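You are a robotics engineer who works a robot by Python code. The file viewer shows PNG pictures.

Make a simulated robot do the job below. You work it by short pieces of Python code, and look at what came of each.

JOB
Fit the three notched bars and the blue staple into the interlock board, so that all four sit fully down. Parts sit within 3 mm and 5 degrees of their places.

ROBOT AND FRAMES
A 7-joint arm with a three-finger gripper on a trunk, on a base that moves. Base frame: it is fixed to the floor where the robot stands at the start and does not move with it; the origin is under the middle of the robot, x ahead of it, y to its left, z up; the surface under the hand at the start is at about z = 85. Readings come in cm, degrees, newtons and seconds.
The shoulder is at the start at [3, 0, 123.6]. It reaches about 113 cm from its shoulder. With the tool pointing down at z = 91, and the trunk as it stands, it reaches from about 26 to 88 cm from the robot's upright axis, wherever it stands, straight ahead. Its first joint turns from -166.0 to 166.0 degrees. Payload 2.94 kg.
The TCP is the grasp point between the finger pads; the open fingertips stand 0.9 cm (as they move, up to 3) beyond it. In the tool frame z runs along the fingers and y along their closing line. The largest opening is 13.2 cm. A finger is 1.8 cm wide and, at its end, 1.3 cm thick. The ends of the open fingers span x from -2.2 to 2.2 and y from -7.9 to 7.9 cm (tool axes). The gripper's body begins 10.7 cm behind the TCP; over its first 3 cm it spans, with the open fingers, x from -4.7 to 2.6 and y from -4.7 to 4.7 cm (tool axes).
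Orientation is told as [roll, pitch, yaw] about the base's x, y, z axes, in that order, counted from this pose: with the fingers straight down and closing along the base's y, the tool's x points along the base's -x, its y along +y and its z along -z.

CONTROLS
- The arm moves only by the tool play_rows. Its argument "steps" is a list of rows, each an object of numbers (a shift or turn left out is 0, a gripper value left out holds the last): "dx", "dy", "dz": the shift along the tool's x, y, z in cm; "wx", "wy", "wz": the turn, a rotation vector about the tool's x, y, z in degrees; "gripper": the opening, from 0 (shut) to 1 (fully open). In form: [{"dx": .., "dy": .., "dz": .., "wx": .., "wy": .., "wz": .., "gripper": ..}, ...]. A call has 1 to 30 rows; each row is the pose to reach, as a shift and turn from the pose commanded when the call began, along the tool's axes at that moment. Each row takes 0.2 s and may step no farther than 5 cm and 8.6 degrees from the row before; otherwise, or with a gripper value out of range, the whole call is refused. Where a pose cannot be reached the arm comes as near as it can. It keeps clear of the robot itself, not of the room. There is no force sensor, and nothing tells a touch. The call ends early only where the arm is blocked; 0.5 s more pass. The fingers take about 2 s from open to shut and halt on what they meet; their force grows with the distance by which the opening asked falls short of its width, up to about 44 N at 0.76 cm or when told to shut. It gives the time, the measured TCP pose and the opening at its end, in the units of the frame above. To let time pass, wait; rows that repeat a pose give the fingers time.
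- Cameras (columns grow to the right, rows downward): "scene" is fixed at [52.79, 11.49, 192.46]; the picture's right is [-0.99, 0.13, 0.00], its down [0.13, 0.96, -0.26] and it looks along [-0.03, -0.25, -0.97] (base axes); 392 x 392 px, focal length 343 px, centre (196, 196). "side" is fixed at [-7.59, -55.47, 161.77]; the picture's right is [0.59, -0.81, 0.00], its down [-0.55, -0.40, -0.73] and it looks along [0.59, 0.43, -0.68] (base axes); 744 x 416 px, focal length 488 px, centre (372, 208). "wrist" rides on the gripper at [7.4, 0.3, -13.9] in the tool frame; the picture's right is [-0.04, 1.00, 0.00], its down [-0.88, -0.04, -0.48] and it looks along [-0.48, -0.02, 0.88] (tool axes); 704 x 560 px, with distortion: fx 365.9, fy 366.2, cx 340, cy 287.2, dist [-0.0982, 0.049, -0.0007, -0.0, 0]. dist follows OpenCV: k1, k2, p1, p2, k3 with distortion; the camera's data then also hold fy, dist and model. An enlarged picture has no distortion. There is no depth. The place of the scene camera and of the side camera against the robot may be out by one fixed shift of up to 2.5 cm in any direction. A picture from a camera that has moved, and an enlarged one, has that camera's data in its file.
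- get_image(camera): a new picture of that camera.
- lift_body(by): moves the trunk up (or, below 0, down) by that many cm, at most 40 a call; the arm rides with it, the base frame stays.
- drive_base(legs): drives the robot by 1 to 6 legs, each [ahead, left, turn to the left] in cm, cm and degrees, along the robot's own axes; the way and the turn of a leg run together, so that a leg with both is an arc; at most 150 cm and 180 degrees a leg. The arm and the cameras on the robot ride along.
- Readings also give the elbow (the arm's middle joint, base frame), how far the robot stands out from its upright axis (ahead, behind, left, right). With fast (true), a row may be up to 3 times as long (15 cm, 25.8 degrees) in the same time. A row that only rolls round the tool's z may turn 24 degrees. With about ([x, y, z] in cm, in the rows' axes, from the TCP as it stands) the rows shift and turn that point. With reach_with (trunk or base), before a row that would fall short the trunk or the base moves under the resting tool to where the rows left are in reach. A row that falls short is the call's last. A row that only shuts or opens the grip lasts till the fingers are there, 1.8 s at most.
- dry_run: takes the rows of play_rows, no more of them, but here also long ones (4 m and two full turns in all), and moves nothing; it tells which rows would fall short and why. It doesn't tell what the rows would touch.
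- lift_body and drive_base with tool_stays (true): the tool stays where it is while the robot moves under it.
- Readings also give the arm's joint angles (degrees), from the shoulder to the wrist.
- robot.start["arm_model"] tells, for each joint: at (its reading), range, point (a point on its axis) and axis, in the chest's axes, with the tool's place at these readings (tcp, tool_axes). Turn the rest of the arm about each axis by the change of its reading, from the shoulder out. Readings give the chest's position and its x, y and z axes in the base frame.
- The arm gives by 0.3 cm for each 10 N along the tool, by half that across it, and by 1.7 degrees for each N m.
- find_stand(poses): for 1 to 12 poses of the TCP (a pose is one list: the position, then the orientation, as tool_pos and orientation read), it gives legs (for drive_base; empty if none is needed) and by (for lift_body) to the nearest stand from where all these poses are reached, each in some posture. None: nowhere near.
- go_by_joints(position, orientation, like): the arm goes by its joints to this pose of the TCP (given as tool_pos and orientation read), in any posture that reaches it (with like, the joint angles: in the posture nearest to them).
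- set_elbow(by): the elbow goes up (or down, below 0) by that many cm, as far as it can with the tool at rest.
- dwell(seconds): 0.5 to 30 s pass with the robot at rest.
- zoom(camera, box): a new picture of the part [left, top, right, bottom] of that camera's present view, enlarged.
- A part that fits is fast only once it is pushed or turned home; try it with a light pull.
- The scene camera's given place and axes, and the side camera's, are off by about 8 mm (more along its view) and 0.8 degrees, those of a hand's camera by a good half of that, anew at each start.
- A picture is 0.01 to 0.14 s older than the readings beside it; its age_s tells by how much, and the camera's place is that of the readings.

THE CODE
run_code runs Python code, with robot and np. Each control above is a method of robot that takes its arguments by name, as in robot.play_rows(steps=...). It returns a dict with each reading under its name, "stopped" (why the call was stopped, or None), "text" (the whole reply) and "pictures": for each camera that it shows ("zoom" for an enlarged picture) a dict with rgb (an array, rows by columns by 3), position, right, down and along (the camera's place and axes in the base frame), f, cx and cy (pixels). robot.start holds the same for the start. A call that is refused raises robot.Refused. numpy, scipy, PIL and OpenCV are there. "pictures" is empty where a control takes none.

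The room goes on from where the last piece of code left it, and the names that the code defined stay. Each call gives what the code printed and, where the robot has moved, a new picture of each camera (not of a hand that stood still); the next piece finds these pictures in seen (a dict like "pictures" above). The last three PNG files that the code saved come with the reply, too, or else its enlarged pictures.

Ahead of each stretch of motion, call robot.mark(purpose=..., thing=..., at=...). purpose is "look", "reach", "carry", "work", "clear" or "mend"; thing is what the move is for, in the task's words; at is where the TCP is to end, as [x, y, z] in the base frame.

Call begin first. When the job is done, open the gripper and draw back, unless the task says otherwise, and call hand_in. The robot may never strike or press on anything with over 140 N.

Request:
begin()

```text
The code runs in /workdir/runs/start0.
t: 0.0
tool_pos: [32.98, -37.37, 119.0]
orientation: [0.1, 0.2, 0.0]
opening: 13.2
joint angles: [51.5, -1.0, 20.6, 104.3, 0.1, 56.0, -51.5]
elbow: [9.97, -8.77, 165.7]
trunk travel left (down, up): [-30.0, 24.0]
robot x, y, heading: [-0.13, -0.36, -0.1]
stands out: [39.3, 27.0, 27.0, 46.3]
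chest position: [0.31, -0.18, 123.48]
chest axes: [[1.0, 0.0, -0.0024], [0.0, 1.0, 0.0014], [0.0024, -0.0014, 1.0]]
at 0 s; pictures: scene, wrist, side
```

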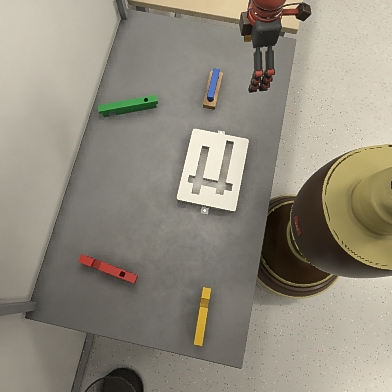

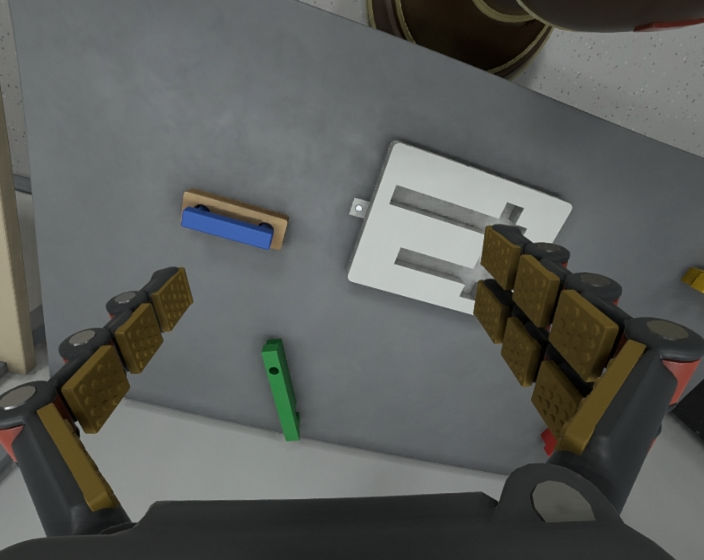

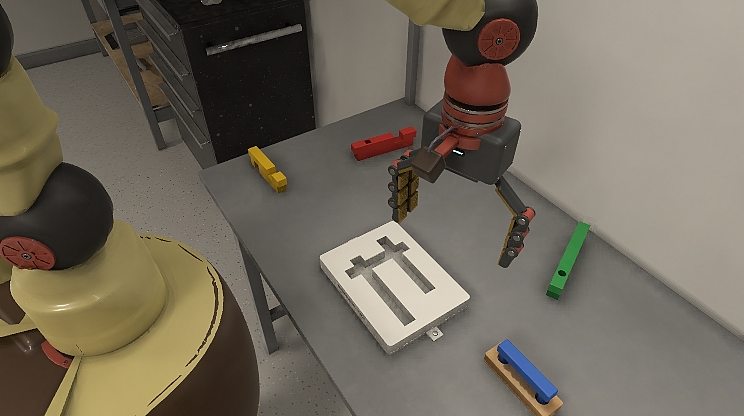

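```python
import numpy as np, cv2
from PIL import Image
print(robot.start.keys())
print(robot.start['arm_model'])
for k,v in robot.start['pictures'].items():
    print(k,{a:b for a,b in v.items() if a!='rgb'})
Z={}
Z['board_s']=robot.zoom(camera='scene',box=[165,120,265,220])['pictures']['zoom']
Z['board_d']=robot.zoom(camera='side',box=[310,210,480,365])['pictures']['zoom']
Z['board_w']=robot.zoom(camera='wrist',box=[340,120,580,330])['pictures']['zoom']
for k,v in Z.items(): print(k,v['rgb'].shape,{a:b for a,b in v.items() if a!='rgb'})
```

```text
dict_keys(['stopped', 'text', 't', 'tool_pos', 'orientation', 'opening', 'joint angles', 'elbow', 'trunk travel left (down, up)', 'robot x, y, heading', 'stands out', 'chest position', 'chest axes', 'pictures', 'arm_model'])
{'at': [51.46, -1.03, 20.65, 104.27, 0.05, 56.04, -51.49], 'range': [[-164.0, 164.0], [-84.0, 118.0], [-26.0, 95.0], [2.0, 147.0], [-164.0, 164.0], [-115.0, 115.0], [-172.0, 172.0]], 'point': [[2.75, 0.15, -17.69], [2.7, 0.18, 0.11], [2.4, 0.52, 22.47], [9.47, -8.38, 42.16], [17.75, -18.78, 38.28], [32.31, -37.03, 22.7], [32.34, -37.04, 15.7]], 'axis': [[0.0024, -0.0014, -1.0], [0.7822, 0.6231, 0.001], [0.7822, 0.6231, 0.001], [0.7822, 0.6231, 0.001], [0.5186, -0.6501, -0.5554], [0.7825, 0.6227, 0.0017], [0.0038, -0.002, -1.0]], 'slides': [False, False, False, False, False, False, False], 'tcp': [32.41, -37.08, -4.1], 'tool_axes': [[-1.0, -0.0001, -0.0038], [-0.0001, 1.0, -0.002], [0.0038, -0.002, -1.0]]}
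scene {'position': array([ 52.79,  11.49, 192.46]), 'right': array([-0.9914,  0.1312,  0.    ]), 'down': array([ 0.1269,  0.9582, -0.2564]), 'along': array([-0.0336, -0.2541, -0.9666]), 'f': 343.3, 'cx': 196.0, 'cy': 196.0, 'age_s': 0.046}
wrist {'position': array([ 25.65, -37.  , 132.99]), 'right': array([4.360e-02, 9.991e-01, 2.000e-04]), 'down': array([ 0.8793, -0.0384,  0.4746]), 'along': array([ 0.4742, -0.0205, -0.8801]), 'f': 365.9, 'cx': 340.0, 'cy': 287.2, 'fy': 366.2, 'dist': array([-0.0982,  0.049 , -0.0007, -0.    ,  0.    ]), 'model': 'radial', 'age_s': 0.054}
side {'position': array([ -7.59, -55.47, 161.77]), 'right': array([ 0.5867, -0.8098,  0.    ]), 'down': array([-0.5527, -0.4004, -0.7309]), 'along': array([ 0.5919,  0.4288, -0.6824]), 'f': 488.4, 'cx': 372.0, 'cy': 208.0, 'age_s': 0.05}
board_s (392, 392, 3) {'position': array([ 52.79,  11.49, 192.46]), 'right': array([-0.9914,  0.1312,  0.    ]), 'down': array([ 0.1269,  0.9582, -0.2564]), 'along': array([-0.0336, -0.2541, -0.9666]), 'f': 1345.6, 'cx': 121.5, 'cy': 297.9, 'age_s': 0.046}
board_d (416, 744, 3) {'position': array([ -7.59, -55.47, 161.77]), 'right': array([ 0.5867, -0.8098,  0.    ]), 'down': array([-0.5527, -0.4004, -0.7309]), 'along': array([ 0.5919,  0.4288, -0.6824]), 'f': 1310.9, 'cx': 310.3, 'cy': -5.4, 'age_s': 0.05}
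board_w (563, 704, 3) {'position': array([ 25.65, -37.  , 132.99]), 'right': array([4.360e-02, 9.991e-01, 2.000e-04]), 'down': array([ 0.8793, -0.0384,  0.4746]), 'along': array([ 0.4742, -0.0205, -0.8801]), 'f': 940.5, 'cx': 29.2, 'cy': 448.6, 'age_s': 0.054}
at 0 s; pictures: 002_zoom.png, 003_zoom.png, 004_zoom.png
```

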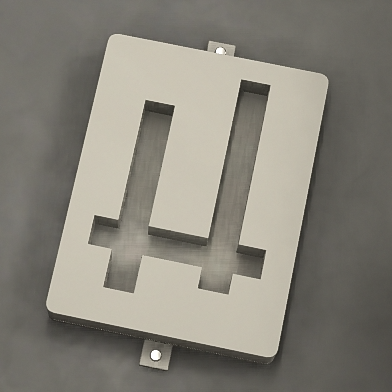

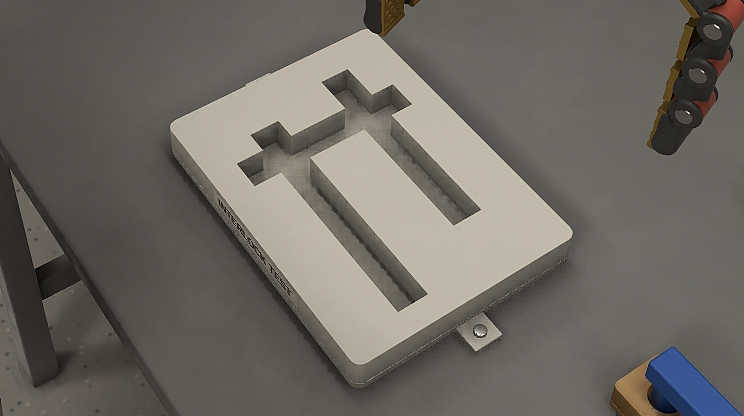

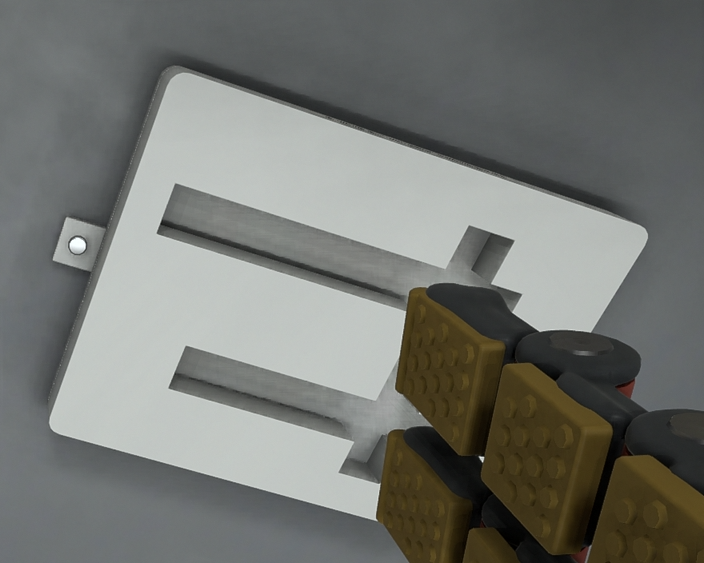

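```python
Z['red_s']=robot.zoom(camera='scene',box=[73,235,143,305])['pictures']['zoom']
Z['yel_s']=robot.zoom(camera='scene',box=[168,282,238,352])['pictures']['zoom']
Z['grn_s']=robot.zoom(camera='scene',box=[93,70,163,140])['pictures']['zoom']
```

```text
at 0 s; pictures: 005_zoom.png, 006_zoom.png, 007_zoom.png
```

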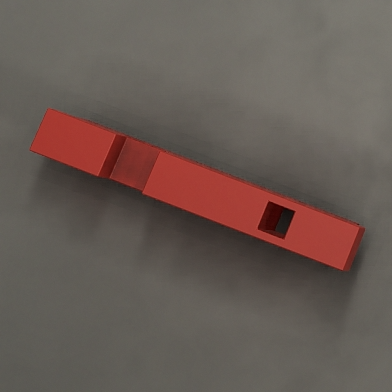

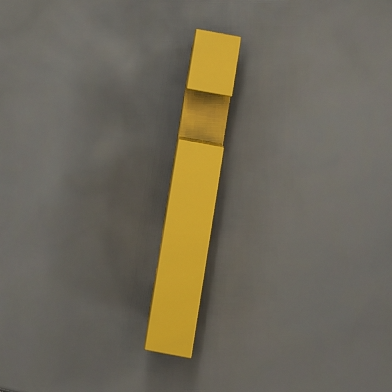

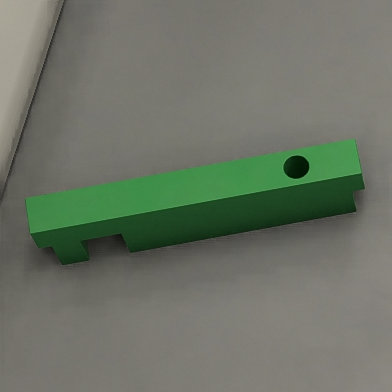

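```python
Z['red_d']=robot.zoom(camera='side',box=[322,110,446,180])['pictures']['zoom']
Z['yel_d']=robot.zoom(camera='side',box=[207,135,331,205])['pictures']['zoom']
Z['grn_d']=robot.zoom(camera='side',box=[490,215,650,305])['pictures']['zoom']
```

```text
at 0 s; pictures: 008_zoom.png, 009_zoom.png, 010_zoom.png
```

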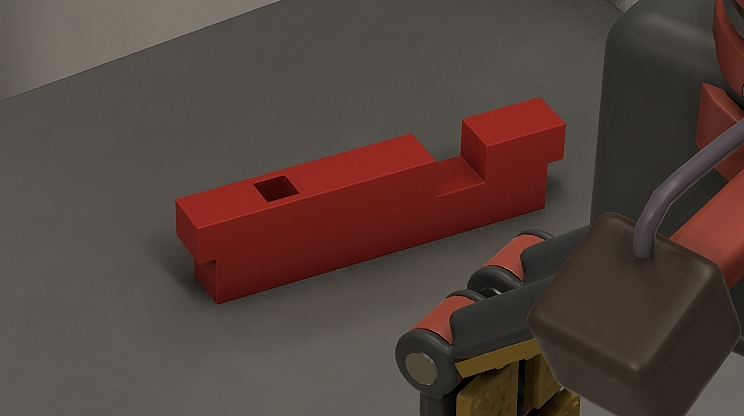

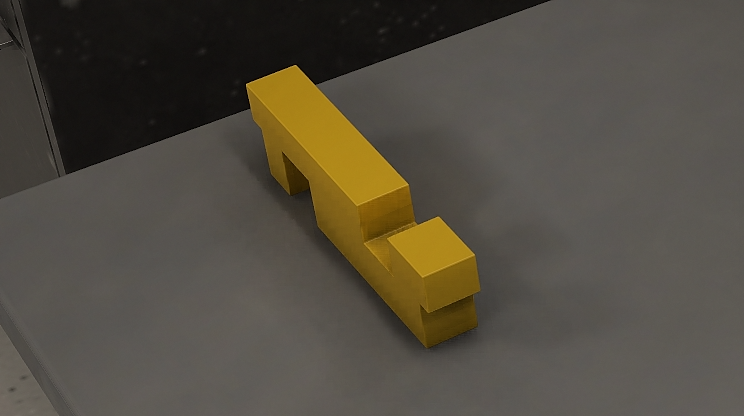

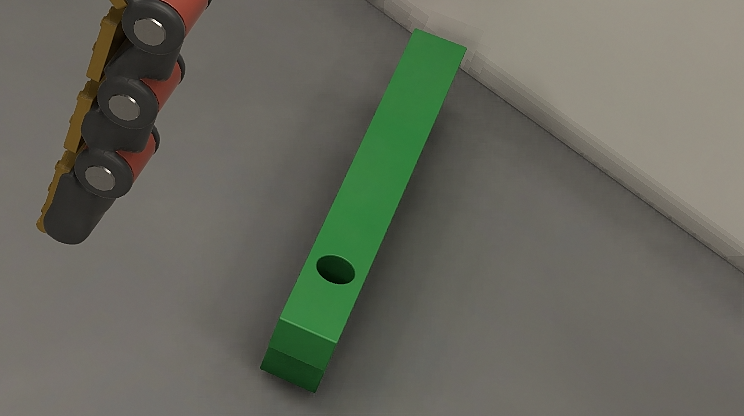

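```python
Z['blu_d']=robot.zoom(camera='side',box=[450,330,604,416])['pictures']['zoom']
Z['blu_w']=robot.zoom(camera='wrist',box=[170,165,300,270])['pictures']['zoom']
Z['grn_w']=robot.zoom(camera='wrist',box=[210,330,350,445])['pictures']['zoom']
```

```text
at 0 s; pictures: 011_zoom.png, 012_zoom.png, 013_zoom.png
```

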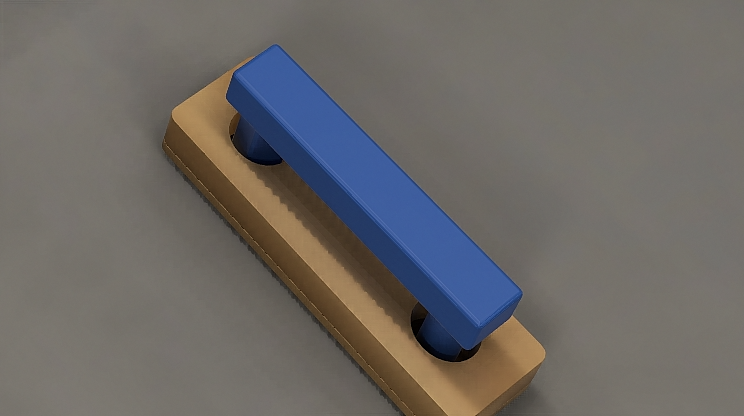

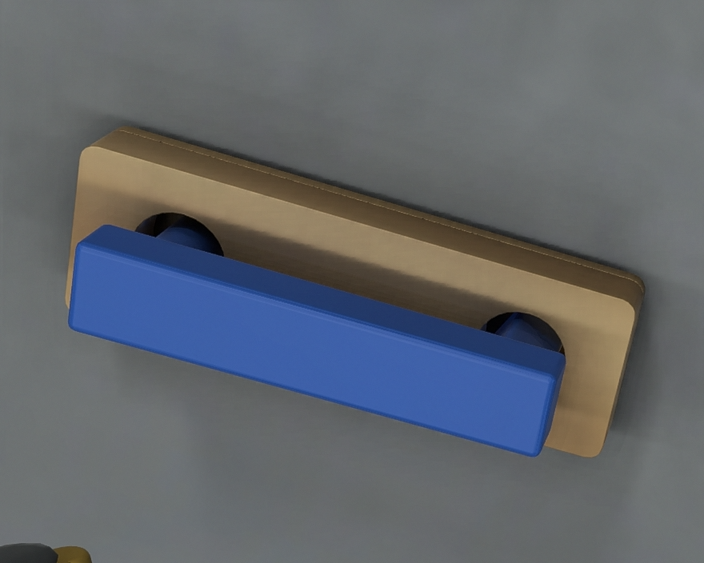

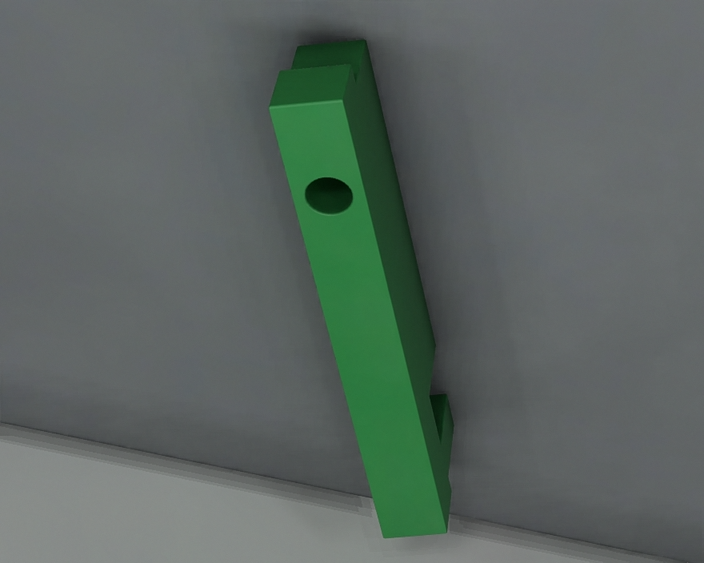

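```python
import os, glob, pickle
from scipy.spatial.transform import Rotation as Rot
from scipy.optimize import least_squares
from scipy import ndimage as ndi
SIZE={'scene':(392,392),'side':(744,416),'wrist':(704,560)}
def mosaic(camera, box, k=6):
    W,H=SIZE[camera]
    tw,th=W/k,H/k
    l,t,r,b=box
    nx=max(1,int(np.ceil((r-l)/(tw*0.85)))); ny=max(1,int(np.ceil((b-t)/(th*0.85))))
    if r-l<=tw: nx=1
    if b-t<=th: ny=1
    xs=np.linspace(l,max(l,r-tw),nx) if nx>1 else [(l+r-tw)/2]
    ys=np.linspace(t,max(t,b-th),ny) if ny>1 else [(t+b-th)/2]
    tiles=[]
    for y in ys:
        for x in xs:
            x0=min(max(x,0),W-tw); y0=min(max(y,0),H-th)
            tiles.append(robot.zoom(camera=camera,box=[float(x0),float(y0),float(x0+tw),float(y0+th)])['pictures']['zoom'])
    f=np.median([p['f'] for p in tiles])
    x0=min(-p['cx']*f/p['f'] for p in tiles); y0=min(-p['cy']*f/p['f'] for p in tiles)
    x1=max((p['rgb'].shape[1]-p['cx'])*f/p['f'] for p in tiles); y1=max((p['rgb'].shape[0]-p['cy'])*f/p['f'] for p in tiles)
    w,h=int(x1-x0),int(y1-y0); cx,cy=-x0,-y0
    acc=np.zeros((h,w,3),np.float32); ws=np.zeros((h,w),np.float32)
    for p in tiles:
        s=f/p['f']; im=p['rgb'].astype(np.float32)
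        # pixel centre i has coordinate i+0.5
        M=np.array([[s,0,cx+(0.5-p['cx'])*s-0.5],[0,s,cy+(0.5-p['cy'])*s-0.5]])
        hh,ww=im.shape[:2]
        wy=np.minimum(np.arange(hh)+1,np.arange(hh)[::-1]+1); wx=np.minimum(np.arange(ww)+1,np.arange(ww)[::-1]+1)
        wt=np.minimum(np.minimum.outer(wy,wx),20).astype(np.float32)
        a=cv2.warpAffine(im,M,(w,h),flags=cv2.INTER_LINEAR,borderMode=cv2.BORDER_REPLICATE); q=cv2.warpAffine(wt,M,(w,h))
        acc+=a*q[...,None]; ws+=q
    out=dict(tiles[0]); out.update(rgb=(acc/np.maximum(ws,1e-6)[...,None]).clip(0,255).astype(np.uint8),f=f,cx=cx,cy=cy,cam=camera)
    return out
def save(im,name): Image.fromarray(im if isinstance(im,np.ndarray) else im['rgb']).save(name)
M={}
M['board_s']=mosaic('scene',[170,122,258,220])
M['board_d']=mosaic('side',[312,214,478,360])
M['board_w']=mosaic('wrist',[340,130,580,325],k=4)
for k in M: print(k,M[k]['rgb'].shape,M[k]['f'],M[k]['cx'],M[k]['cy']); save(M[k],k+'.png')
```

```text
board_s (588, 528, 3) 2060.7 156.1 444.2
board_d (876, 996, 3) 2930.6 360.3442858118724 -35.9
board_w (789, 961, 3) 1402.0 -0.09841358977958727 633.1088735965229
at 0 s; pictures: board_s.png, board_d.png, board_w.png
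```

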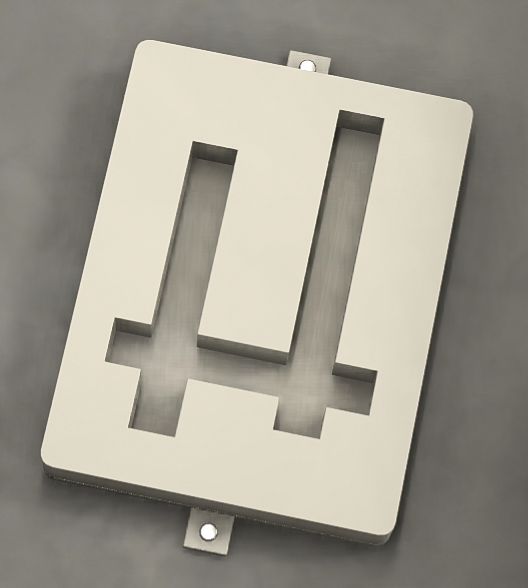

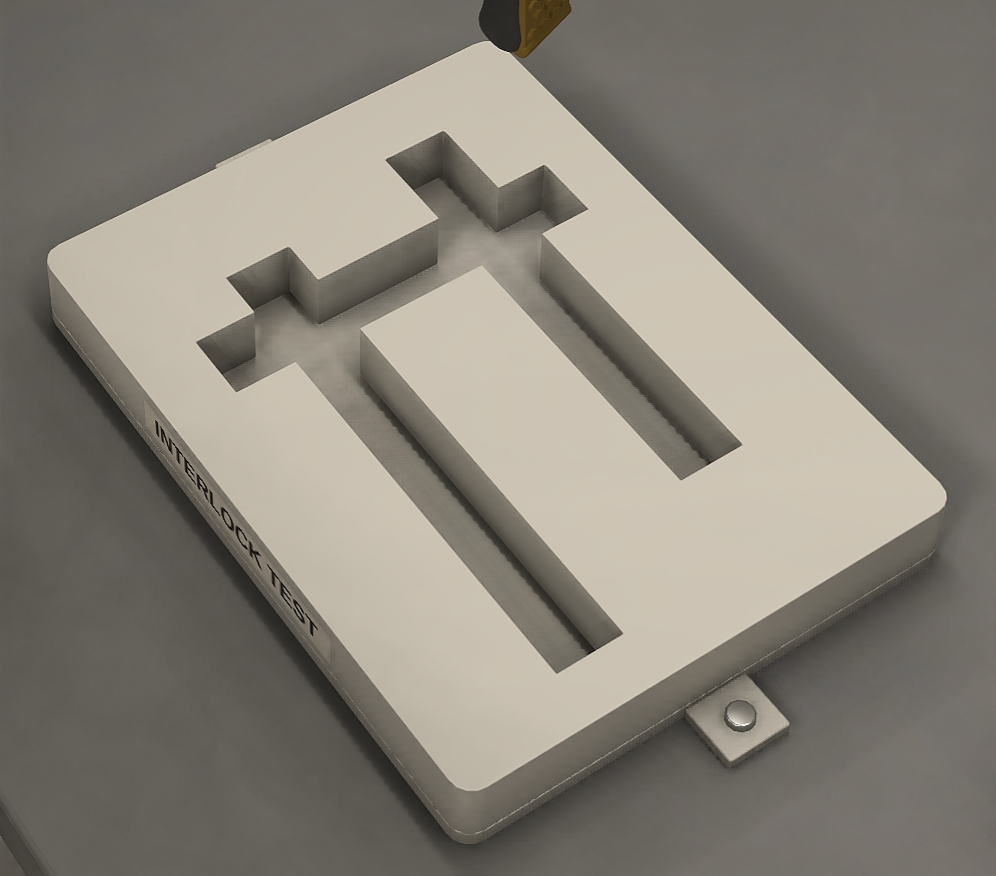

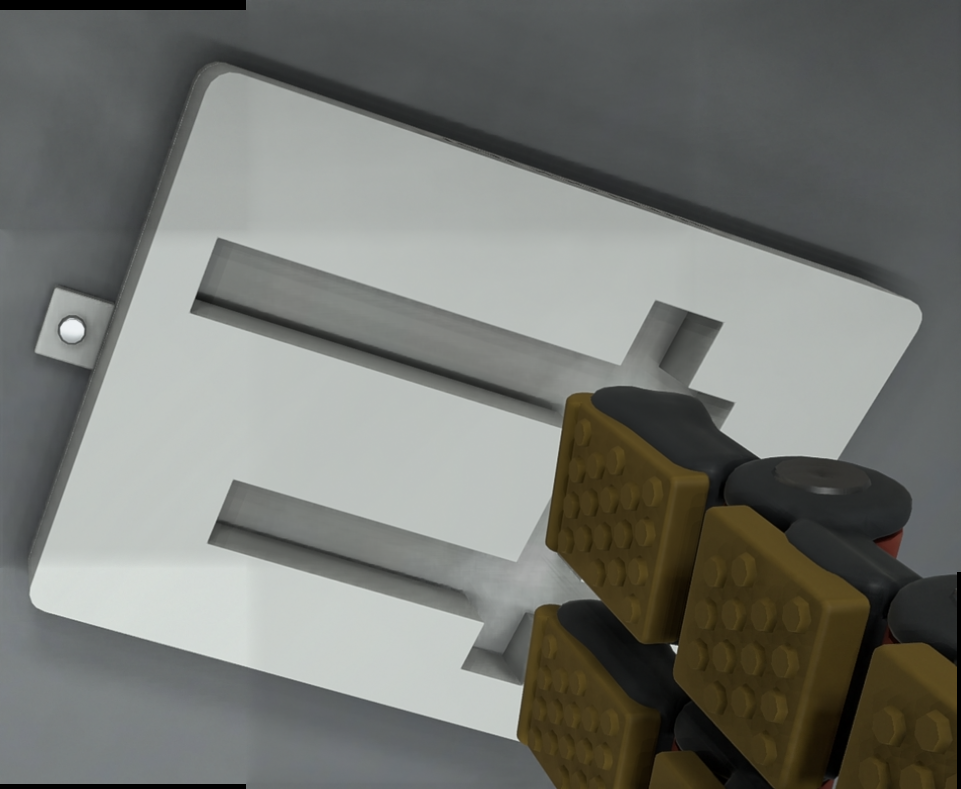

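```python
M['red_s']=mosaic('scene',[76,238,141,303])
M['yel_s']=mosaic('scene',[171,284,236,349])
M['grn_s']=mosaic('scene',[96,72,161,137])
M['blu_s']=mosaic('scene',[180,56,245,121])
M['red_d']=mosaic('side',[322,110,446,179])
M['yel_d']=mosaic('side',[207,135,331,204])
M['grn_d']=mosaic('side',[507,215,631,305])
M['blu_d']=mosaic('side',[462,334,586,416])
M['blu_w']=robot.zoom(camera='wrist',box=[170,165,300,270])['pictures']['zoom']; M['blu_w']['cam']='wrist'
M['grn_w']=robot.zoom(camera='wrist',box=[210,330,350,445])['pictures']['zoom']; M['grn_w']['cam']='wrist'
M['board_w']=robot.zoom(camera='wrist',box=[340,130,580,325])['pictures']['zoom']; M['board_w']['cam']='wrist'
def up(im,k=2): return cv2.resize(im['rgb'],None,fx=k,fy=k,interpolation=cv2.INTER_CUBIC)
save(np.vstack([np.hstack([up(M['red_s']),up(M['yel_s'])]),np.hstack([up(M['grn_s']),up(M['blu_s'])])]),'a.png')
save(M['grn_d'],'b.png'); save(M['blu_d'],'c.png')
for k in M: print(k,M[k]['rgb'].shape,M[k]['f'],M[k]['cx'],M[k]['cy'])
```

```text
board_s (588, 528, 3) 2060.7 156.1 444.2
board_d (876, 996, 3) 2930.6 360.3442858118724 -35.9
board_w (563, 704, 3) 1013.9 4.4 454.3
red_s (392, 392, 3) 2057.5 720.5 -250.5
yel_s (392, 392, 3) 2057.5 151.0 -526.3
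grn_s (392, 392, 3) 2057.5 600.6 744.4
blu_s (392, 392, 3) 2057.5 97.1 840.3
red_d (416, 744, 3) 2927.8 300.1 588.6
yel_d (416, 744, 3) 2927.8 989.4000000000001 438.8
grn_d (540, 743, 3) 2930.6 -810.0 -41.9
blu_d (492, 744, 3) 2930.6 -540.0 -755.9000000000001
blu_w (563, 704, 3) 1902.2 910.5 652.4
grn_w (563, 704, 3) 1726.3 643.4 -202.3
at 0 s; pictures: a.png, b.png, c.png
```

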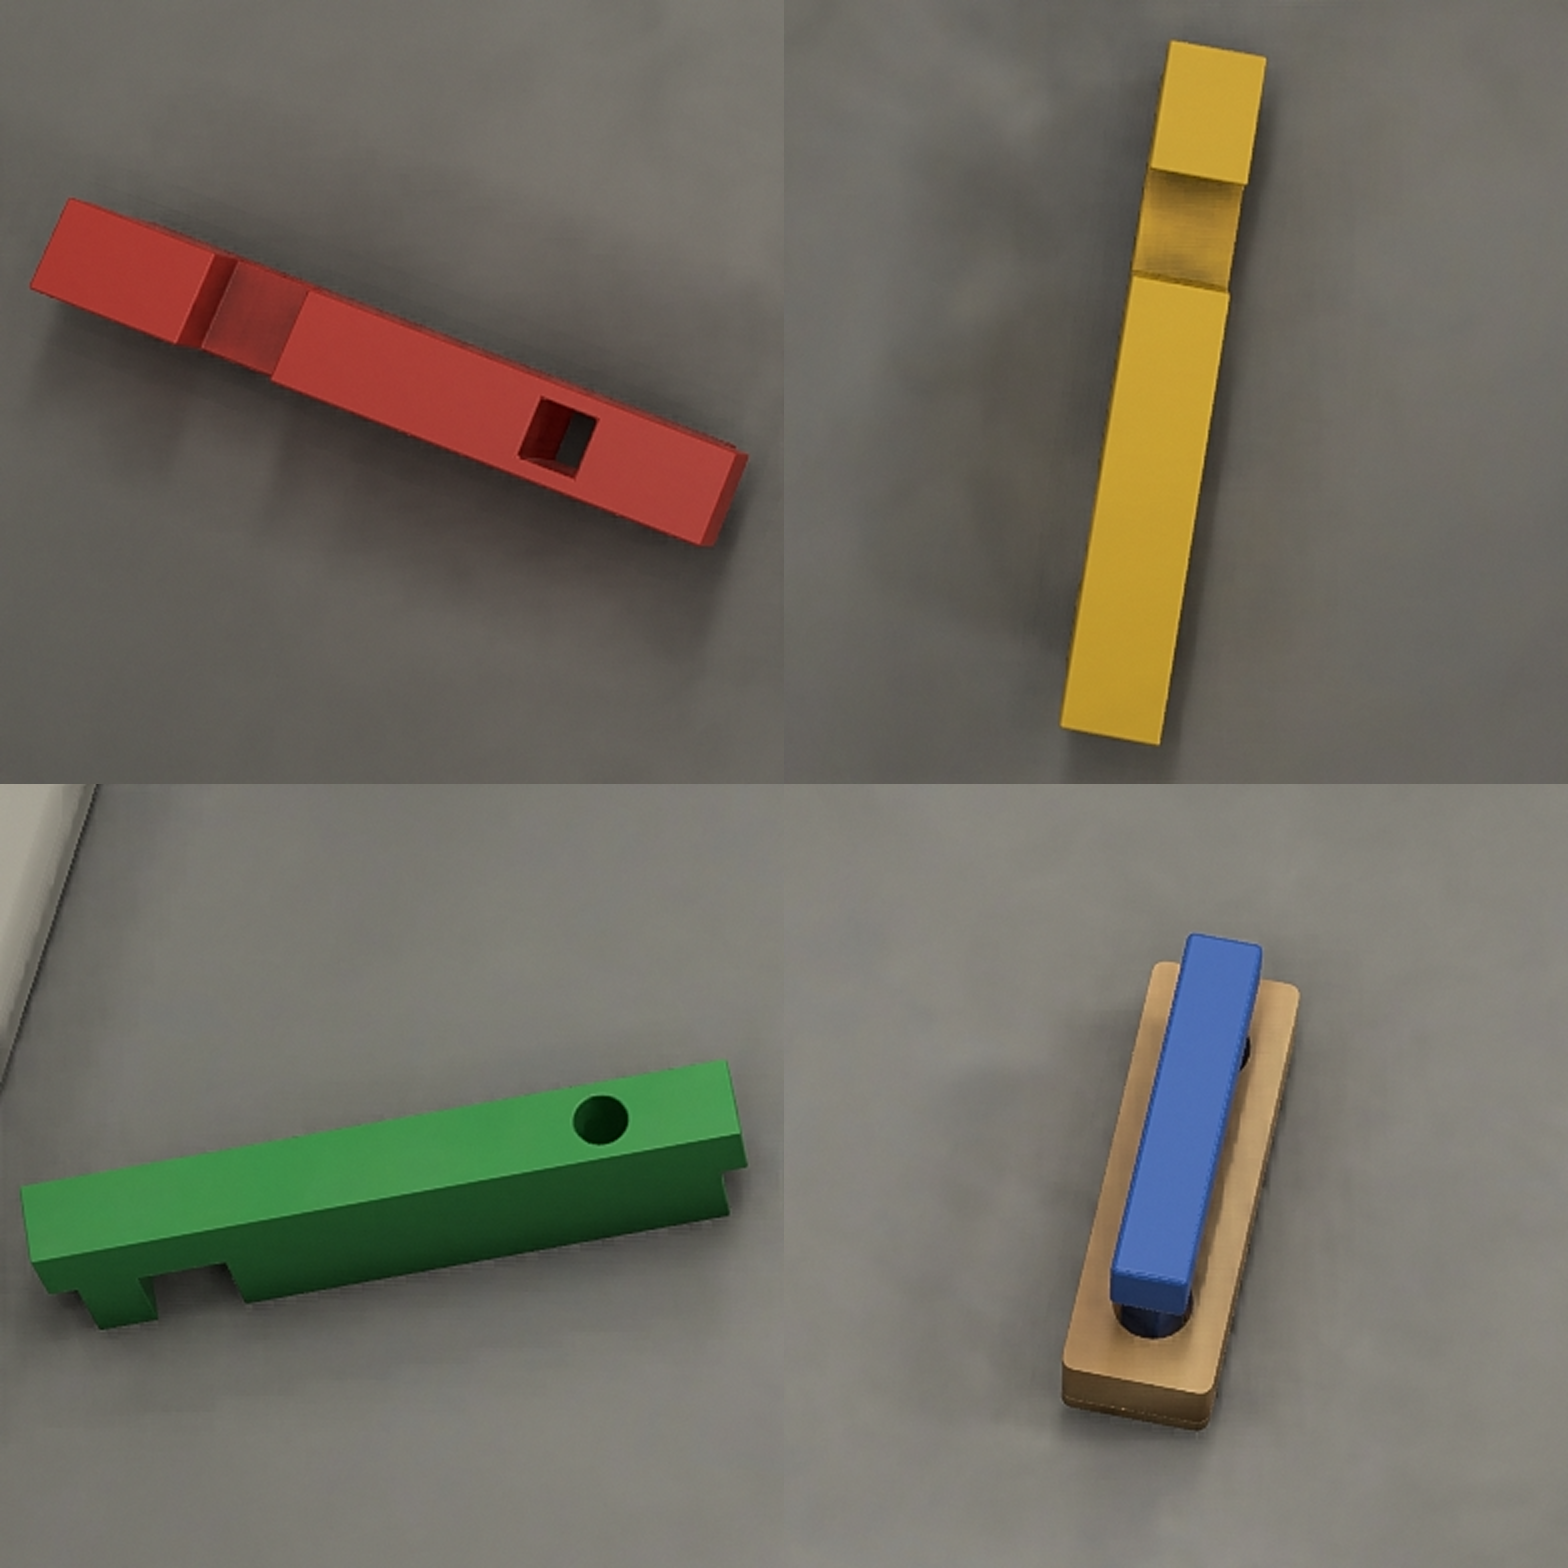

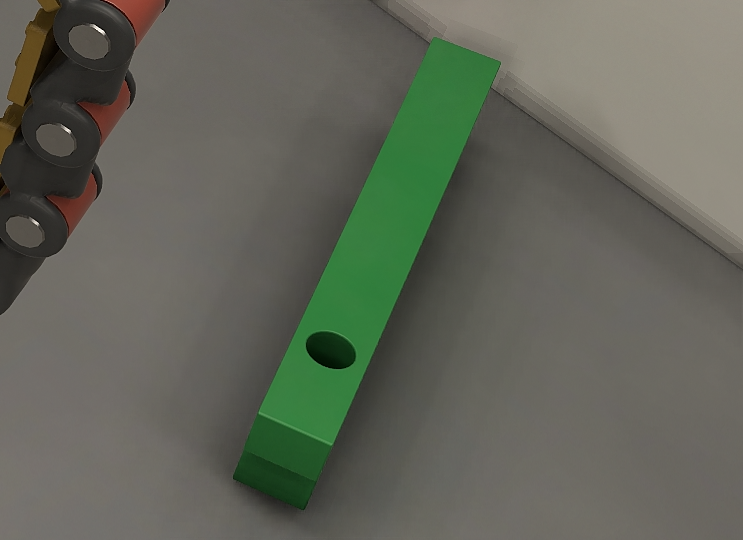

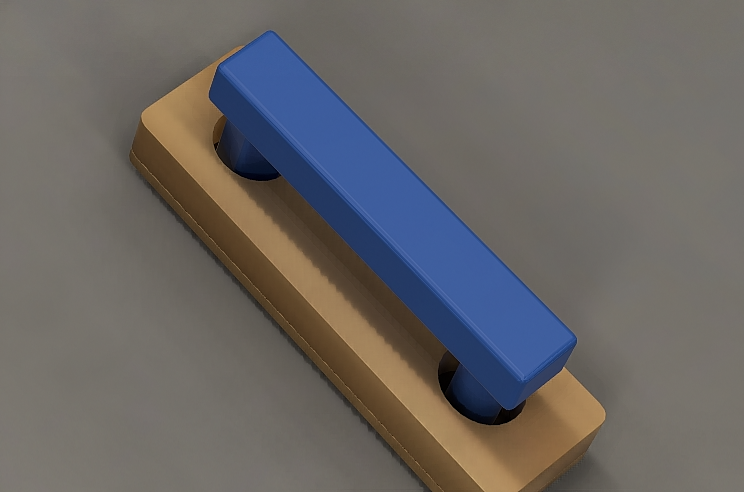

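```python
def crop(im,box,k=4,g=1.0):
    a=im['rgb'] if isinstance(im,dict) else im
    l,t,r,b=box
    c=cv2.resize(a[t:b,l:r],None,fx=k,fy=k,interpolation=cv2.INTER_CUBIC).astype(np.float32)/255
    return (255*c**g).astype(np.uint8)
save(np.hstack([crop(M['blu_d'],[190,80,320,210],5,0.6),crop(M['blu_d'],[420,320,550,450],5,0.6)]),'a.png')
w=robot.zoom(camera='wrist',box=[175,170,292,263])['pictures']['zoom']
save(crop(w,[0,80,704,500],2,0.6),'b.png')
save(crop(M['blu_s'],[130,220,240,330],7,0.6),'c.png')
```

```text
at 0 s; pictures: a.png, b.png, c.png
```

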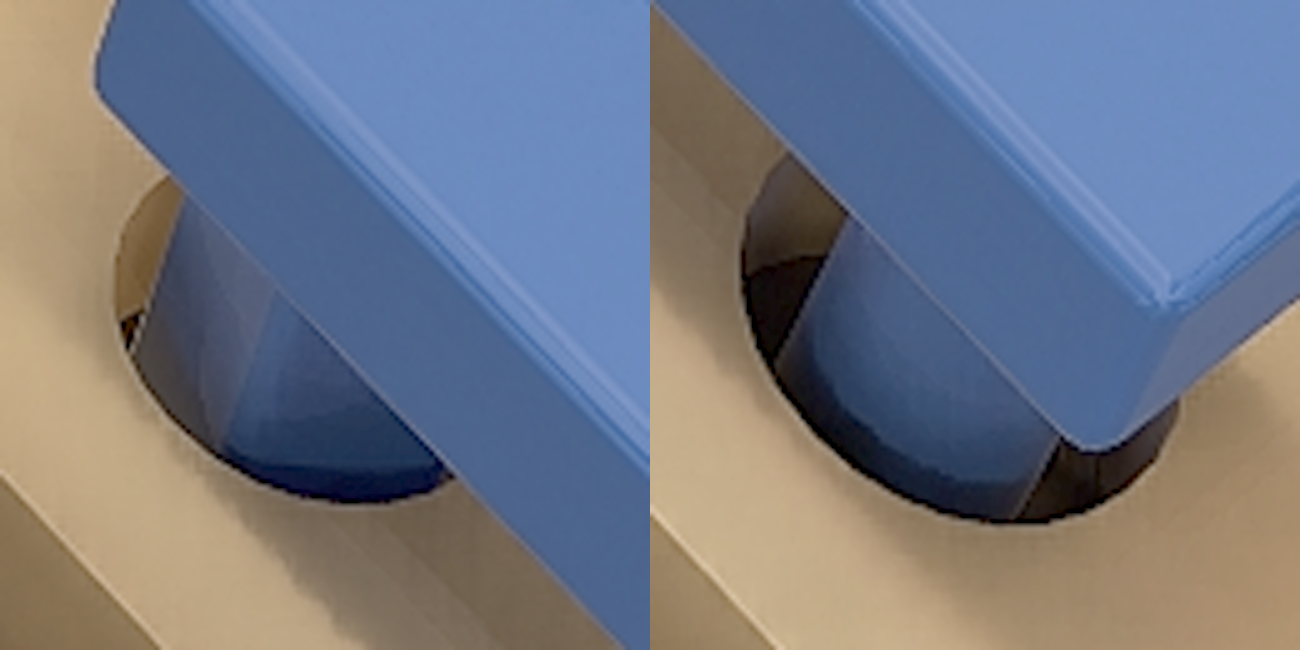

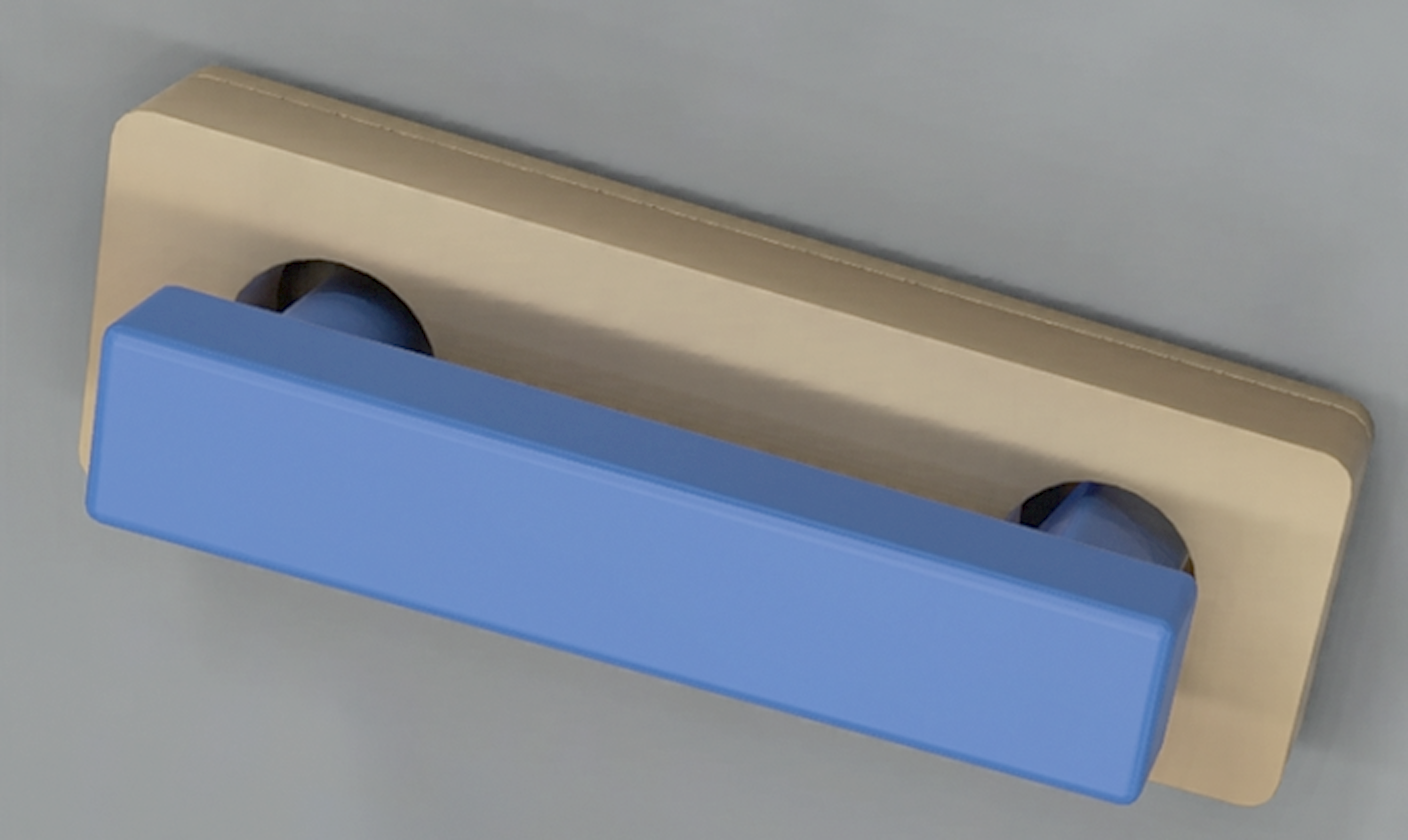

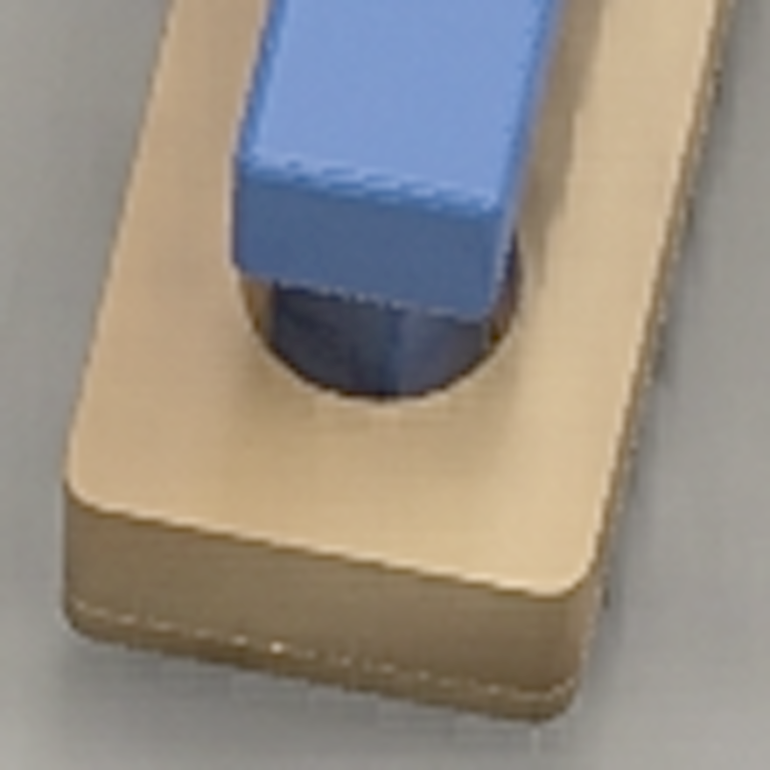

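```python
R0=np.diag([-1.,1.,-1.])
def R_of(o): return Rot.from_euler('xyz',o,degrees=True).as_matrix()@R0
def o_of(R): return Rot.from_matrix(R@R0.T).as_euler('xyz',degrees=True)
st=robot.start
Rt=R_of(st['orientation']); pt=np.array(st['tool_pos'])
pw=st['pictures']['wrist']
def camR(p): 
    A=np.array([p['right'],p['down'],p['along']],float).T
    u,s,vt=np.linalg.svd(A); return u@vt
print(Rt.T@(pw['position']-pt)); print(Rt.T@camR(pw))
def ray(p,uv):
    d=camR(p)@np.array([(uv[0]-p['cx'])/p['f'],(uv[1]-p['cy'])/p['f'],1]); return np.array(p['position']),d/np.linalg.norm(d)
def onz(p,uv,z):
    o,d=ray(p,uv); return o+d*(z-o[2])/d[2]
def tri(obs):
    A=np.zeros((3,3));b=np.zeros(3)
    for p,uv in obs:
        o,d=ray(p,uv);P=np.eye(3)-np.outer(d,d);A+=P;b+=P@o
    X=np.linalg.solve(A,b)
    return X,[round(float(np.linalg.norm(np.cross(X-ray(p,uv)[0],ray(p,uv)[1]))),2) for p,uv in obs]
bw0=dict(M['board_w']); bw0.update(f=1402.0,cx=-0.1,cy=633.1)
print(tri([(M['board_s'],(339,109)),(M['board_d'],(623,633)),(bw0,(190,312))]))
print(tri([(M['board_s'],(384,118)),(M['board_d'],(557,673)),(bw0,(218,238))]))
print(tri([(M['board_s'],(378,371)),(M['board_d'],(236,391)),(bw0,(656,300))]))
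print(tri([(M['board_s'],(115,318)),(M['board_d'],(588,209)),(bw0,(461,668))]))
print(tri([(M['board_s'],(192,141)),(M['board_d'],(742,445)),(bw0,(207,543))]))
for n,k,pts in [('red','red_s',[(35,99),(15,144),(367,224),(350,272)]),('yel','yel_s',[(193,20),(241,29),(138,363),(188,372)]),('grn','grn_s',[(11,202),(17,239),(363,138),(370,175)])]:
    print(n,[onz(M[k],q,90).round(2) for q in pts])
save(np.vstack([M['red_d']['rgb'],M['yel_d']['rgb']]),'a.png')
```

```text
[  7.37878956   0.39437177 -13.96366125]
[[-0.04356325 -0.87767226 -0.47727732]
 [ 0.99904969 -0.03760119 -0.02204237]
 [ 0.00139978 -0.477784    0.87847623]]
(array([ 37.15536196, -32.39220617,  89.67378334]), [0.39, 0.79, 1.04])
(array([ 34.88168655, -31.57582897,  89.67402538]), [0.39, 0.79, 1.05])
(array([ 37.44694228, -17.82748446,  89.73497761]), [0.21, 0.72, 0.84])
(array([ 50.49811069, -22.47546085,  89.63412519]), [0.15, 0.79, 0.88])
(array([ 45.16466922, -31.65875591,  89.60770157]), [0.33, 0.82, 1.0])
red [array([85.07, -2.21, 90.  ]), array([86.14, -0.15, 90.  ]), array([69.37,  5.93, 90.  ]), array([70.38,  8.07, 90.  ])]
yel [array([50.79, 11.78, 90.  ]), array([48.56, 12.5 , 90.  ]), array([55.4 , 26.63, 90.  ]), array([53.16, 27.31, 90.  ])]
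grn [array([ 77.52, -50.55,  90.  ]), array([ 77.33, -48.24,  90.  ]), array([ 57.79, -51.95,  90.  ]), array([ 57.64, -49.6 ,  90.  ])]
at 0 s; pictures: a.png
```

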